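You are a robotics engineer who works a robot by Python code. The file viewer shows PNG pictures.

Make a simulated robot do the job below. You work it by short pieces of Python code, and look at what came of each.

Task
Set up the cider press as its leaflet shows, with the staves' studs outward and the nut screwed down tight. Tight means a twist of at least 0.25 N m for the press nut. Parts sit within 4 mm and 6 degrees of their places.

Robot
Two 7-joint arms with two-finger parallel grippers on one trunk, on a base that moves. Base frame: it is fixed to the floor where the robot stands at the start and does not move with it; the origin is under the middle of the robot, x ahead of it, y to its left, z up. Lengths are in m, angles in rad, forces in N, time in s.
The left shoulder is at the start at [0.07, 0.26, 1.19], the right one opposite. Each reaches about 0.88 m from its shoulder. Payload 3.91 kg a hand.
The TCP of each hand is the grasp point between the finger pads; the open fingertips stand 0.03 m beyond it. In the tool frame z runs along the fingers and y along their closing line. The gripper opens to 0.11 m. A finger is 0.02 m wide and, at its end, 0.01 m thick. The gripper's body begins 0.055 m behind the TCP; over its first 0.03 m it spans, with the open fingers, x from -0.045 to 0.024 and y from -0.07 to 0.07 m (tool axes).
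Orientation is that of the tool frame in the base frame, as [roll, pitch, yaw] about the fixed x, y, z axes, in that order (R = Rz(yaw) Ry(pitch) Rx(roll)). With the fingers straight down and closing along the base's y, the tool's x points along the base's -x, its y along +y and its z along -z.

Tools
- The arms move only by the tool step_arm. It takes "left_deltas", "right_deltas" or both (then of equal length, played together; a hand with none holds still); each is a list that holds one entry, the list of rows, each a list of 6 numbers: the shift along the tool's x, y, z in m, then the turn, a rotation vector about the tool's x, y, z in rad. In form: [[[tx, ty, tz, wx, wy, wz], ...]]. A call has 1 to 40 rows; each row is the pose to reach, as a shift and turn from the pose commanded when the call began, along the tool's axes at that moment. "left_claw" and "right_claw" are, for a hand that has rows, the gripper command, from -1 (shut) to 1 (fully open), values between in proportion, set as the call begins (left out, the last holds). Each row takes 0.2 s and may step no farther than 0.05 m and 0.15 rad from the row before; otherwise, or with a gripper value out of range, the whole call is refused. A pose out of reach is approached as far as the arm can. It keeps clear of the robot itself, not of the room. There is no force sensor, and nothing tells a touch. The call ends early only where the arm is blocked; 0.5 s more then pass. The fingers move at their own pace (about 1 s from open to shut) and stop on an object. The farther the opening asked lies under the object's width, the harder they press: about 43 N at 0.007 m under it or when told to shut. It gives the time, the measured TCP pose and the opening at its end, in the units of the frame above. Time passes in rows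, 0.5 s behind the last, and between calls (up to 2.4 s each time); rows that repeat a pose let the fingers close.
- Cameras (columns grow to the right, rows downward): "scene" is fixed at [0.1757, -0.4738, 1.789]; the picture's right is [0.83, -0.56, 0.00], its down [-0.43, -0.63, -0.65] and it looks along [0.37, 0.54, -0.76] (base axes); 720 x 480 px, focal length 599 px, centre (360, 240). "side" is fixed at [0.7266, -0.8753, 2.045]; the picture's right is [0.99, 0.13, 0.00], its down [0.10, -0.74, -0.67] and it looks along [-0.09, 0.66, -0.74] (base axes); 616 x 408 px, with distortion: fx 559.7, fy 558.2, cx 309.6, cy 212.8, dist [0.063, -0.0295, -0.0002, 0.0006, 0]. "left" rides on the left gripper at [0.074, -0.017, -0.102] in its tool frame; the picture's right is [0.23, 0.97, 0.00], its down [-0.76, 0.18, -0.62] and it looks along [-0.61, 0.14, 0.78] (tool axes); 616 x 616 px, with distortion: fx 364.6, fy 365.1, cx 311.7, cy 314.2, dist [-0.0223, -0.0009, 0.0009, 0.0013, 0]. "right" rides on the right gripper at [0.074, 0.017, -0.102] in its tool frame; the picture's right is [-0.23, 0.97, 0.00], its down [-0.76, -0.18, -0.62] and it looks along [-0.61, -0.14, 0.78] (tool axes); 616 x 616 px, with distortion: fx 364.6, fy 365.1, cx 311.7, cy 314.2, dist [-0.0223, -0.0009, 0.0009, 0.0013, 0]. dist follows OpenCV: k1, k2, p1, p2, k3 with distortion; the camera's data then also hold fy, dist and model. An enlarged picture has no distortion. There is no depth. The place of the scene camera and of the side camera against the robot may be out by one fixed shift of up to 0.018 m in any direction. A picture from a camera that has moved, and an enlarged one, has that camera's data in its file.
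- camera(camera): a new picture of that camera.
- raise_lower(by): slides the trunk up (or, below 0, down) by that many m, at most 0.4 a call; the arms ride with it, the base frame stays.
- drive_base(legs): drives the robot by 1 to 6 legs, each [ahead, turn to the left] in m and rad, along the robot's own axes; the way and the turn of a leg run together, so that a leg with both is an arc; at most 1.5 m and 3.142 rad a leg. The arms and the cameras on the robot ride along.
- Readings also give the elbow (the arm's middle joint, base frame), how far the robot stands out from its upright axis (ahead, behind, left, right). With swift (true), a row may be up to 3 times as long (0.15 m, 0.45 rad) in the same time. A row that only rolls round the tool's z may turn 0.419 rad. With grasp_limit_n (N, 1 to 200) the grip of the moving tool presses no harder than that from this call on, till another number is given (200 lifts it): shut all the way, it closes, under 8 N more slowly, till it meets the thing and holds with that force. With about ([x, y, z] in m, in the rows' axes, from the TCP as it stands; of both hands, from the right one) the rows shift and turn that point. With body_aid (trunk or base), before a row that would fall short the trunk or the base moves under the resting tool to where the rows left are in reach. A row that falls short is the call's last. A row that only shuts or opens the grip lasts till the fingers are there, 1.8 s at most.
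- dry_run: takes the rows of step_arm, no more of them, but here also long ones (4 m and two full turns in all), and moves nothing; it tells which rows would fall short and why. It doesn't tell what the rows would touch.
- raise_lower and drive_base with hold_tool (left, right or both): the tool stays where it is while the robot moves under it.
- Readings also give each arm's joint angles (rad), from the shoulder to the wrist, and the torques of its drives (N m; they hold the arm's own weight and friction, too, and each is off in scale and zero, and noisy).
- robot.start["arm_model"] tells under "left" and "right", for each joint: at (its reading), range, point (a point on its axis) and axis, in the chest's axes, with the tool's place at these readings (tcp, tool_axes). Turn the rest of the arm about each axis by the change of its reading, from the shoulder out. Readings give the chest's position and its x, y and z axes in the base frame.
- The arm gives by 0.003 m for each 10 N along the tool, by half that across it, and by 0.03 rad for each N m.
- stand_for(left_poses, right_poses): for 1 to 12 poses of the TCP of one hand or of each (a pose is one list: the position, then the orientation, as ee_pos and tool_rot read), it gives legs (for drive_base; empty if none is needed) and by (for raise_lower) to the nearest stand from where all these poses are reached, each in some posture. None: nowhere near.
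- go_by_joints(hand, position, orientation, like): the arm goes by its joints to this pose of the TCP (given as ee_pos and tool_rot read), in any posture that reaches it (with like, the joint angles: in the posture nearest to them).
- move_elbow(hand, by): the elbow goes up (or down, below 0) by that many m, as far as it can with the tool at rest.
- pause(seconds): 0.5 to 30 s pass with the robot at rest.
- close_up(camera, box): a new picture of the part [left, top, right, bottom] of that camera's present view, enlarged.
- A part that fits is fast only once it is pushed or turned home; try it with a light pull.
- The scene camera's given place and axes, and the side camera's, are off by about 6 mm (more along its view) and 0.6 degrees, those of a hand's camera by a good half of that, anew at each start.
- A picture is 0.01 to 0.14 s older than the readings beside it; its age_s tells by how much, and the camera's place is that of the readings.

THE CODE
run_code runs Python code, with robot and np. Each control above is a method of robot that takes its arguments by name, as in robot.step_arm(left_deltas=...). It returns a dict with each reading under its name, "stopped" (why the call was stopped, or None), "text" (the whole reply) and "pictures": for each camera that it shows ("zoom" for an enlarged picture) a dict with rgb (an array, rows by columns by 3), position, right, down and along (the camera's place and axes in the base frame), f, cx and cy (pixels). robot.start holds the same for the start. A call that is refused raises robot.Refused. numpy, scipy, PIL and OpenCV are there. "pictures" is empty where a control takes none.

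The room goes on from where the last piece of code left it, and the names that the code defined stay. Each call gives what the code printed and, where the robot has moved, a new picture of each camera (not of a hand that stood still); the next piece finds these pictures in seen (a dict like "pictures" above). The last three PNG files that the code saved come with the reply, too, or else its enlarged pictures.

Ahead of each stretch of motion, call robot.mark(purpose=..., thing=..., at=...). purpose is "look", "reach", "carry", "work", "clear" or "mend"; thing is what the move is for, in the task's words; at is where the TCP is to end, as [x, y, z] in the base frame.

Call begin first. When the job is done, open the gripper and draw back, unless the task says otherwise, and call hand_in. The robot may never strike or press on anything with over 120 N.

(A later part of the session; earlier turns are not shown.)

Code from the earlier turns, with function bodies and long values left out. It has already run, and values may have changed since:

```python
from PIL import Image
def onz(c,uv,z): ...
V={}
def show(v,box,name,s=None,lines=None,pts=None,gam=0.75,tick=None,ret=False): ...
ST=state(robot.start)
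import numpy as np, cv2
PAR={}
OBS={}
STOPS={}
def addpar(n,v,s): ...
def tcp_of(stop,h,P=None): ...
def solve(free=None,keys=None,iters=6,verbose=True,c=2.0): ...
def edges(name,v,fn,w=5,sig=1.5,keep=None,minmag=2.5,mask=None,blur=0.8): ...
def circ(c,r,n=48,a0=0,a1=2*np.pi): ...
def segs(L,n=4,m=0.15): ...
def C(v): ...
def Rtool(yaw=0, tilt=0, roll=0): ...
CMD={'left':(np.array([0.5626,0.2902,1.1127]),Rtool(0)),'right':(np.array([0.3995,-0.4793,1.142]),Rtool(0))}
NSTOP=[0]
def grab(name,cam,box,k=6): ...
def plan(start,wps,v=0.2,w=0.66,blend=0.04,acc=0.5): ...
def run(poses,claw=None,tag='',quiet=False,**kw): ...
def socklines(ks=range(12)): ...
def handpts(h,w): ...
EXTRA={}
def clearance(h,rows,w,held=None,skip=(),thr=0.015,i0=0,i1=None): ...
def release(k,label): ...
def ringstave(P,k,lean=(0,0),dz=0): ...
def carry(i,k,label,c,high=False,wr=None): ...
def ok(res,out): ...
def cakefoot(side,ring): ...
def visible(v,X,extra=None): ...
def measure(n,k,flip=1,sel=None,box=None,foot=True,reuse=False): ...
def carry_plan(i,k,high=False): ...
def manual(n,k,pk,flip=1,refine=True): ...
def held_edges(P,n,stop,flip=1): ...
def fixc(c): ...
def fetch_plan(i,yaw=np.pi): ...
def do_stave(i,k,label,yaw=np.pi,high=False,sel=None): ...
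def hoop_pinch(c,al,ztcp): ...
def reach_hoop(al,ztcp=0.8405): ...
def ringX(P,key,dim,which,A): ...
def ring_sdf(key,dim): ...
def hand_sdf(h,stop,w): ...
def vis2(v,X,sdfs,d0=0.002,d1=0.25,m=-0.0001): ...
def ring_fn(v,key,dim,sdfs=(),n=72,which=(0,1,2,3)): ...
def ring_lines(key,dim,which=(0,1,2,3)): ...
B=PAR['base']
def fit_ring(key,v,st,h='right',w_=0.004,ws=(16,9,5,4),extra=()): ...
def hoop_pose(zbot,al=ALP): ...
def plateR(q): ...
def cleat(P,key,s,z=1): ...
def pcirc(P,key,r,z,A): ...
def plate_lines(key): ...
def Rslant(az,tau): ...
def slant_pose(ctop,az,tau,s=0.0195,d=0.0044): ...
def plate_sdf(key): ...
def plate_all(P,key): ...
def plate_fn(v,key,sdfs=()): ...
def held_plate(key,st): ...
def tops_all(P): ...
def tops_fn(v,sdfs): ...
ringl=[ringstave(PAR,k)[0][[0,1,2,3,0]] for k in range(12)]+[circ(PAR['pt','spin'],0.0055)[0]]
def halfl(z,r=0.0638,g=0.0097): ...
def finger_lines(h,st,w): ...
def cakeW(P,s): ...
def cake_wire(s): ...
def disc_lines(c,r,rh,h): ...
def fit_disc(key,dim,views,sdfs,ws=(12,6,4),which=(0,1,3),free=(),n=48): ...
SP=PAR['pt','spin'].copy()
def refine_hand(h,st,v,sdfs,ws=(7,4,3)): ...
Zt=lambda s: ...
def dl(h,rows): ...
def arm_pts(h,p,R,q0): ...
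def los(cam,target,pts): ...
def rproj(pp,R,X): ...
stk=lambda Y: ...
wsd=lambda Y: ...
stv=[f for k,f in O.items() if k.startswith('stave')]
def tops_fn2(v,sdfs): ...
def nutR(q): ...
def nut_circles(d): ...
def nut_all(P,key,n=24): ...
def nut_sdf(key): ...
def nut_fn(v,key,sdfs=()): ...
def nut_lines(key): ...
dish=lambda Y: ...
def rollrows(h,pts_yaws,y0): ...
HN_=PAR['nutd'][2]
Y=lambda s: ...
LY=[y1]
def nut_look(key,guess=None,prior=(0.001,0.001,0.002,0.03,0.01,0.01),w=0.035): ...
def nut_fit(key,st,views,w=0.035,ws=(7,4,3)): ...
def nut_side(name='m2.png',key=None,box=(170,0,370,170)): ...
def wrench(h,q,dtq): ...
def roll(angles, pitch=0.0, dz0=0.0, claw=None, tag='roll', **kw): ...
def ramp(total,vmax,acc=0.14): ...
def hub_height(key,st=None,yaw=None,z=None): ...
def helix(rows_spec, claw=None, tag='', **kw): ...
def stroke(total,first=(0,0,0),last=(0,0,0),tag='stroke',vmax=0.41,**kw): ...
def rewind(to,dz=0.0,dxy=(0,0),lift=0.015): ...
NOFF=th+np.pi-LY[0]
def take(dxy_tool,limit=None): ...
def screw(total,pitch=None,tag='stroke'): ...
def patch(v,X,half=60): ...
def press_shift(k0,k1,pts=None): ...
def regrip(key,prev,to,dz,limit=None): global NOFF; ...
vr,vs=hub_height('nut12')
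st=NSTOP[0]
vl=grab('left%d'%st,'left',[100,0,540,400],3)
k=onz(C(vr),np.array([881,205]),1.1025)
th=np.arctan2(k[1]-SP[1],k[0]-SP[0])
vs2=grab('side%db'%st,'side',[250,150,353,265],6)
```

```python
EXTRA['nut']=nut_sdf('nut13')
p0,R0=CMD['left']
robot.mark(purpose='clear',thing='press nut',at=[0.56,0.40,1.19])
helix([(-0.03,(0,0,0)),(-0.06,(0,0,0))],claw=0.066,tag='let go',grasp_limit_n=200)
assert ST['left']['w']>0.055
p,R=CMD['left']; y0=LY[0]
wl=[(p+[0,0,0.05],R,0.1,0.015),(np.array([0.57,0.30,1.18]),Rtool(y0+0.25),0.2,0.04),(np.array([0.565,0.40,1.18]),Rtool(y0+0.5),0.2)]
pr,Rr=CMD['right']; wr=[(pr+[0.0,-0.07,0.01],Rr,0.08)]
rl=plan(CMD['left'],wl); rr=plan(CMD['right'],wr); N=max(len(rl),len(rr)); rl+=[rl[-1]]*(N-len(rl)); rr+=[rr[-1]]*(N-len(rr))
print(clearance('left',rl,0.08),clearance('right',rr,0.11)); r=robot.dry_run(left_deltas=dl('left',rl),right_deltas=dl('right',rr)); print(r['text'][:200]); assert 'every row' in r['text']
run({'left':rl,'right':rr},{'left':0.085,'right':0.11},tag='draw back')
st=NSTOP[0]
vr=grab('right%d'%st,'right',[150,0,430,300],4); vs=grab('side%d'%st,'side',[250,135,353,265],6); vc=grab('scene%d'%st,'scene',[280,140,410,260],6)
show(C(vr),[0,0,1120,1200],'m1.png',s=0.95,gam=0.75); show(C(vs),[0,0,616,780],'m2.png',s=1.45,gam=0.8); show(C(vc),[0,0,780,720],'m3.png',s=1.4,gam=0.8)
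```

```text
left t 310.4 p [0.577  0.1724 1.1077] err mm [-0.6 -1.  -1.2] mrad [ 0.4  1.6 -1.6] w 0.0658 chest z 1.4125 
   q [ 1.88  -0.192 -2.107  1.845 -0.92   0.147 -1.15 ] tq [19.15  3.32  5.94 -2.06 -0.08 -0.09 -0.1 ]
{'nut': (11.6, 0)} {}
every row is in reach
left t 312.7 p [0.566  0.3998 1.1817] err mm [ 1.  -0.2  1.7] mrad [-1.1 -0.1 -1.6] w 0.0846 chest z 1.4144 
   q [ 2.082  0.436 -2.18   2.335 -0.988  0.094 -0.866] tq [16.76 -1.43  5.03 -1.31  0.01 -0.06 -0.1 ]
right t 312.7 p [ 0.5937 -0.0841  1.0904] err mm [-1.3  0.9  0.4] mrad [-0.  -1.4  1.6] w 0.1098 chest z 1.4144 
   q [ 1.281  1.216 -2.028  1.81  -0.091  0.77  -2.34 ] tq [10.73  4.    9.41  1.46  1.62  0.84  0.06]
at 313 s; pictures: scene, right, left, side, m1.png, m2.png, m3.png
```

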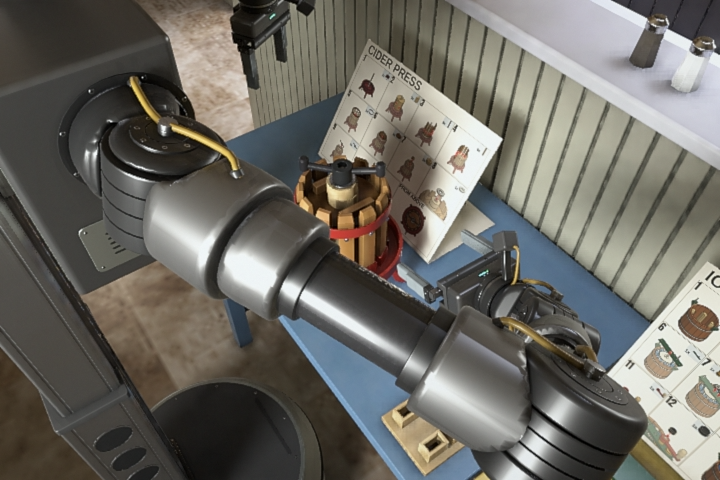

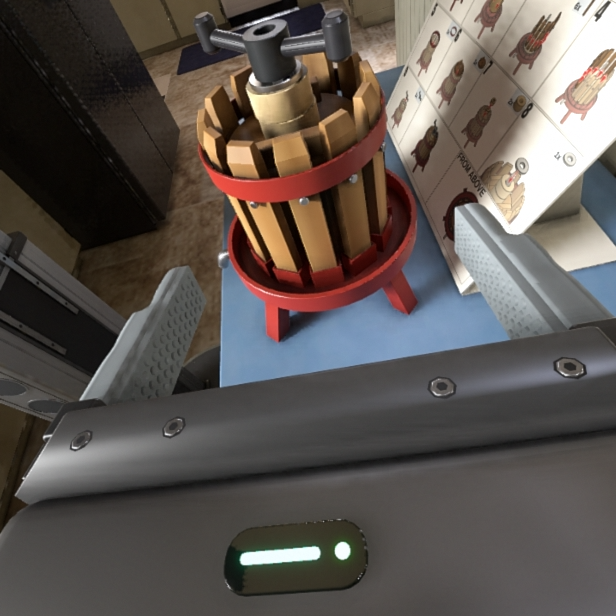

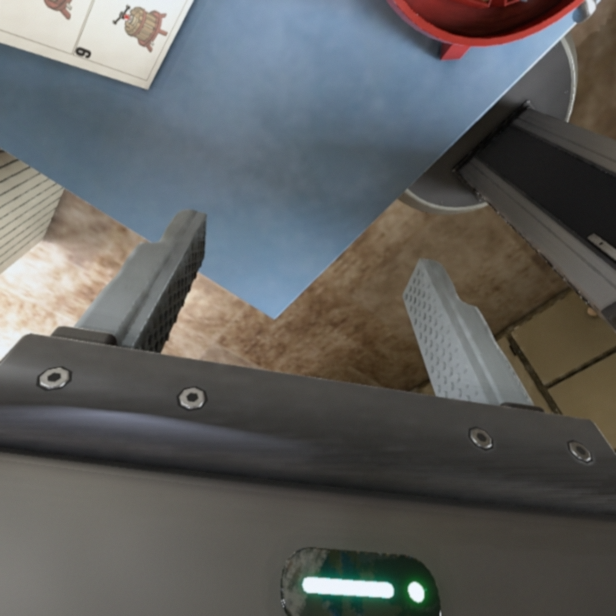

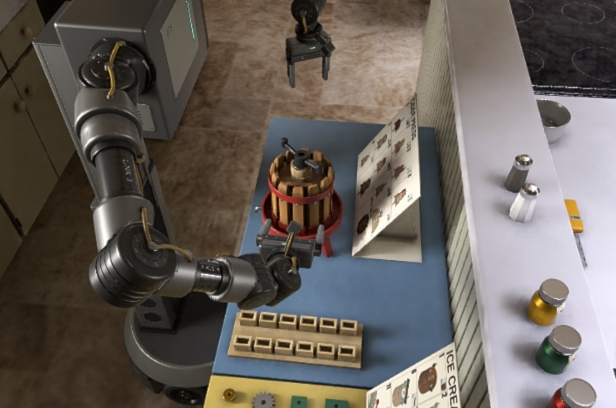

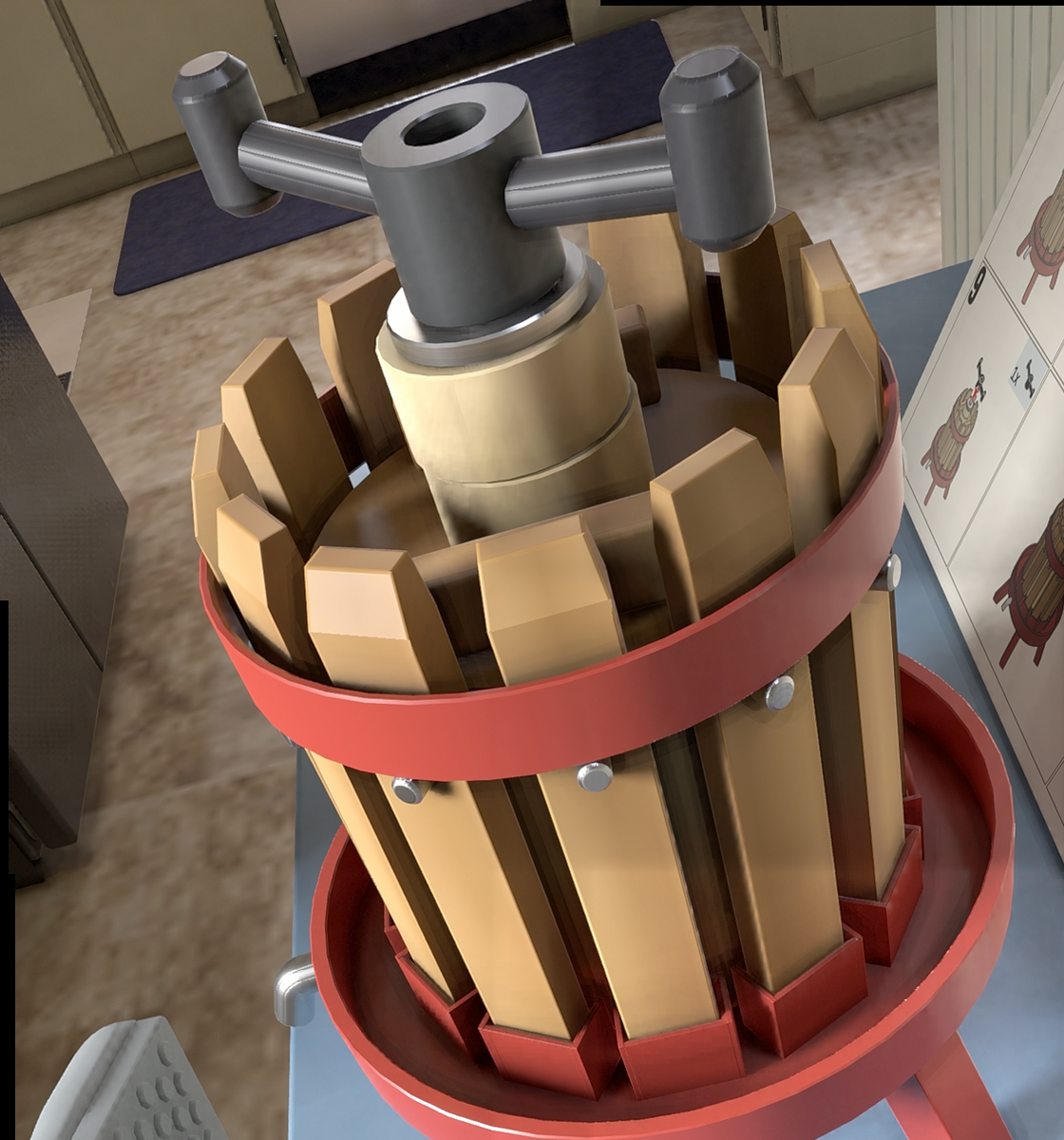

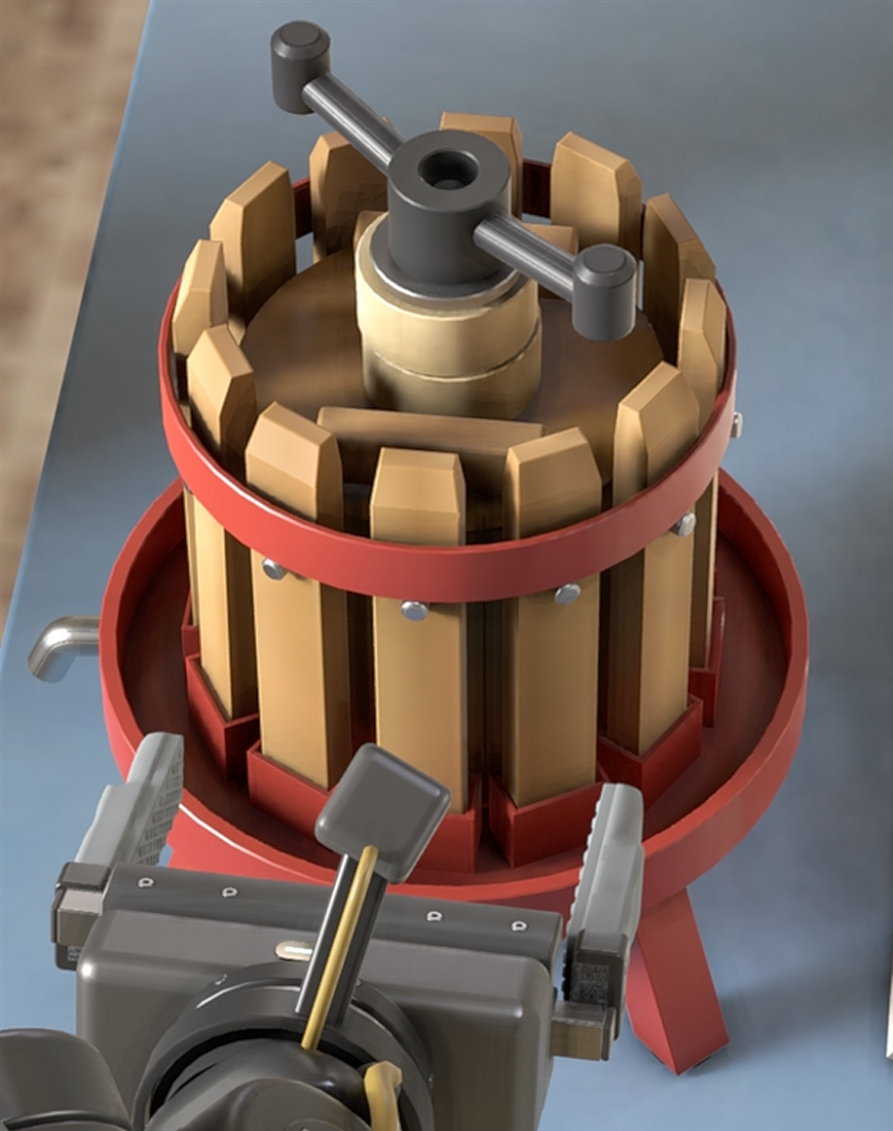

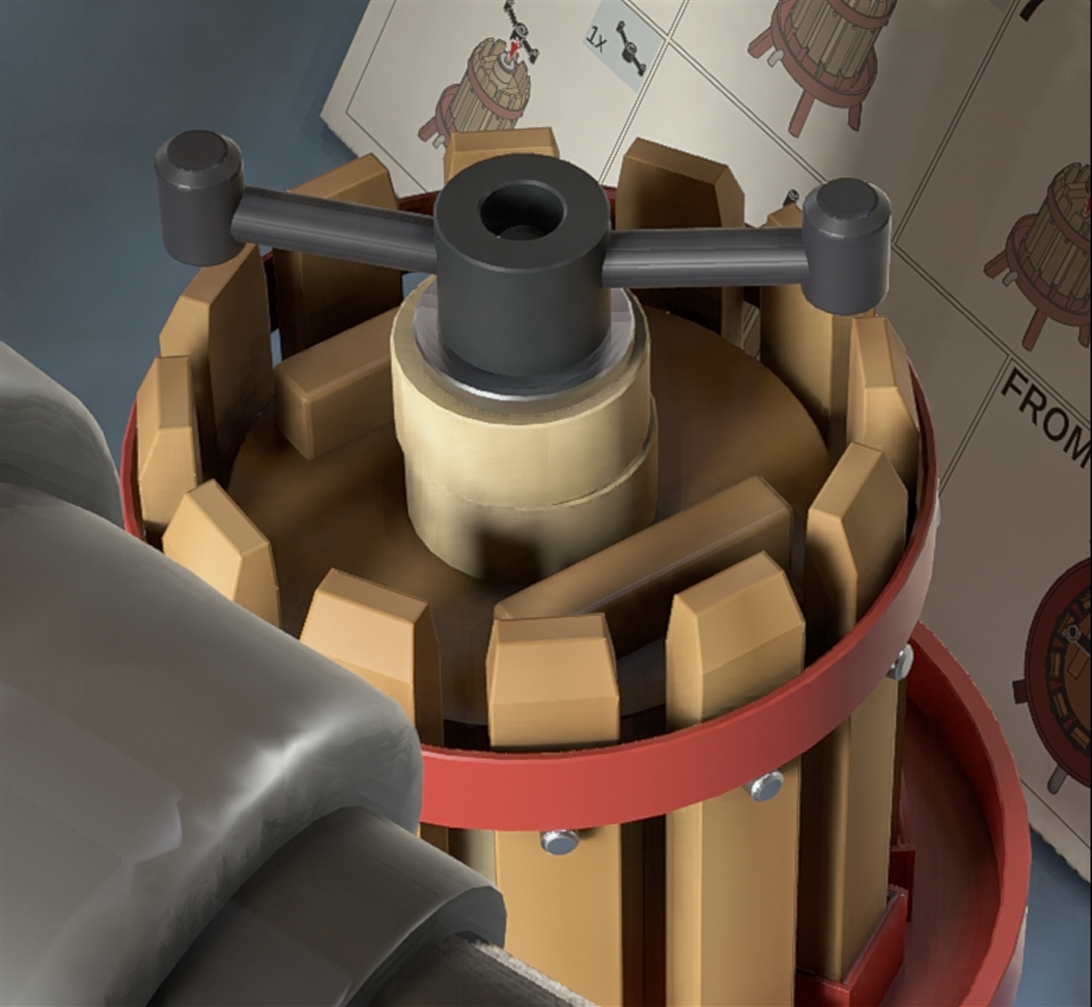

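```python
ns=nut_sdf('nut13')
for ww in (14,8,4):
    f3=tops_fn2(vr,[stk,ns]+stv); edges(('e','tops'),vr,f3,w=ww); solve(free=[('tcp',st,'right')],keys=[('e','tops')],iters=4,verbose=False)
del OBS['e','tops']
addpar('nut14',PAR['nut13'].copy(),[0.001,0.001,0.001,0.1,0.01,0.01]); nut_fit('nut14',st,[vr,vs,vc],w=0.085,ws=(8,4,3))
addpar('plate4',PAR['plate2'].copy(),[0.002,0.002,0.002,0.05,0.01,0.01]); views=[V['left131'],vs,vc,vr]
for w in (6,4,3):
    for i,vv in enumerate(views): edges(('e','p',i),vv,plate_fn(vv,'plate4',[stk,ns,EXTRA['hoop']]+stv+([hand_sdf('left',131,0.04)] if i==0 else [])),w=w)
    solve(free=['plate4'],keys=[('e','p',i) for i in range(4)],iters=4,verbose=False)
for i in range(4): del OBS['e','p',i]
print('plate',np.round(PAR['plate4'],4),'cleats against the spout, deg',round(float(np.degrees(PAR['plate4'][3]+np.pi/2-B[3])),2))
addpar('hoop4',PAR['hoop3'].copy(),[0.002,0.002,0.002,0.02,0.02]); fit_disc('hoop4','hoopd',[vs,vr],stv+[stk,ns],ws=(5,3),which=(0,1,3),n=72)
for k in range(12):
    n_=('fin',k); addpar(n_,np.zeros(3),[0.003,0.003,0.002]); fn0=lambda P,k=k,n_=n_: segs([[X[j],X[(j+1)%4]] for X in [ringstave(P,k)[0]+P[n_]] for j in range(4)],4,0.2)
    for w in (8,5,3):
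        ks=[]
        for i,vv in enumerate(views):
            X,_=fn0(PAR); idx=np.nonzero(vis2(vv,X+[0,0,0.003],[stk,ns]+stv+([hand_sdf('left',131,0.04)] if i==0 else []),m=0.001))[0]
            if len(idx)>3: ks.append(('e','f',i)); edges(ks[-1],vv,lambda P,idx=idx,fn0=fn0: tuple(a[idx] for a in fn0(P)),w=w*(2 if i in(0,3) and w==8 else 1))
        solve(free=[n_],keys=ks,iters=3,verbose=False)
    for q_ in ks: del OBS[q_]
    print('stave',k,'top off by mm',np.round(1000*PAR[n_],1),len(ks))
a=robot.start['pictures']['side']['rgb']; b=robot.camera(camera='side')['pictures']['side']['rgb']
Image.fromarray(np.vstack([a,b])).resize((924,1224),Image.BICUBIC).save('m1.png')
```

```text
nut14 [ 0.5773  0.1726  1.0914 -0.6951  0.0078  0.0009] res [0.64, 0.58, 0.44]
plate [ 0.5771  0.1708  1.0092 -1.5529 -0.0055  0.002 ] cleats against the spout, deg 0.03
hoop4 [ 0.5767  0.1711  1.023  -0.0114 -0.0038] [0.0838 0.087  0.0224] res [0.8, 0.59]
stave 0 top off by mm [-0.  -0.5  0.3] 4
stave 1 top off by mm [-0.2 -0.6  0.9] 3
stave 2 top off by mm [-0.7 -1.2  1.5] 2
stave 3 top off by mm [-0.4 -1.3  1.3] 3
stave 4 top off by mm [ 0.6  0.5 -0.2] 4
stave 5 top off by mm [ 0.1  1.8 -0.5] 3
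stave 6 top off by mm [ 0.  -0.   0.1] 4
stave 7 top off by mm [2.5 1.  0.5] 4
stave 8 top off by mm [-0.   0.2  0. ] 4
stave 9 top off by mm [-0.  -0.1  0.5] 4
stave 10 top off by mm [0.1 0.1 0.1] 4
stave 11 top off by mm [-0.1  1.7 -0.8] 3
at 313 s; pictures: m1.png
```

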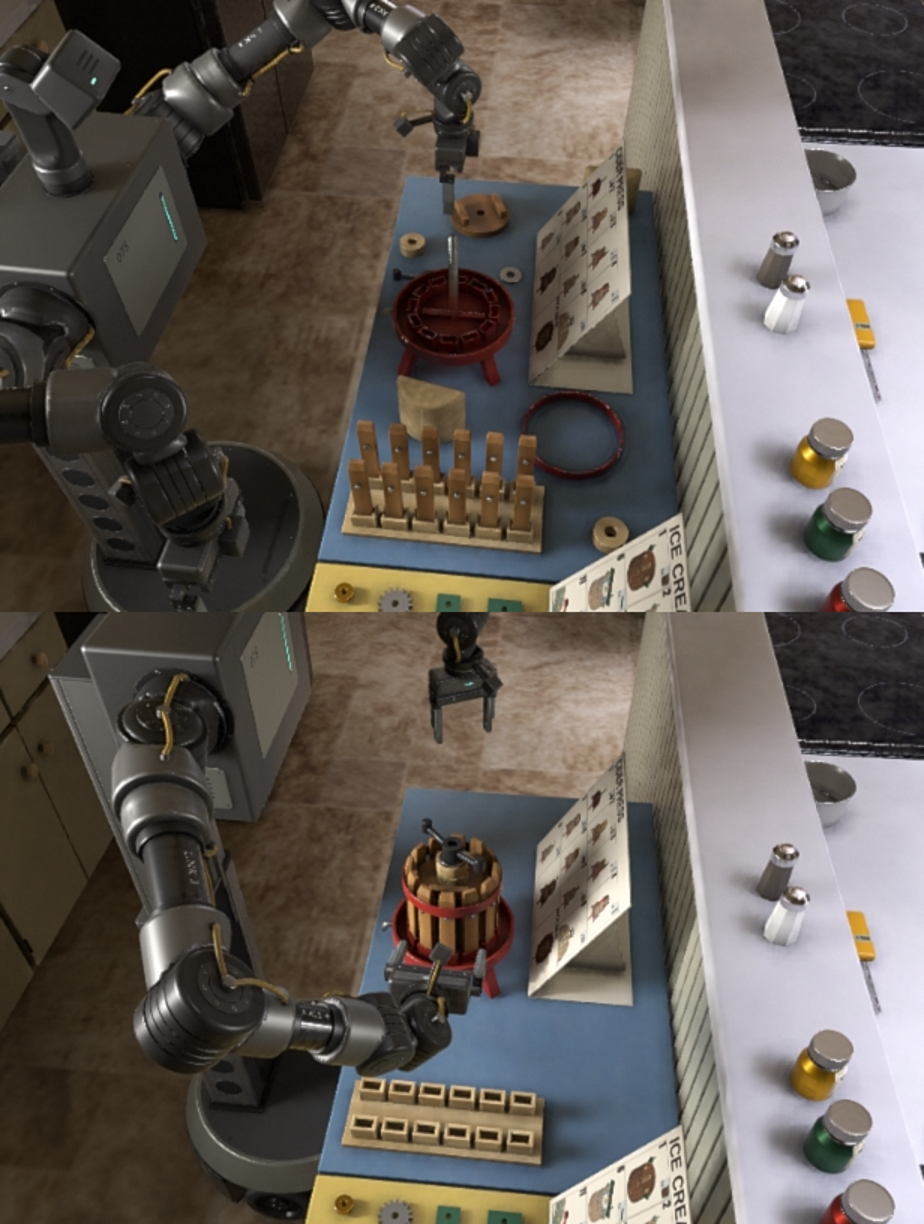

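Request:
hand_in()

```text
Handed in.
```

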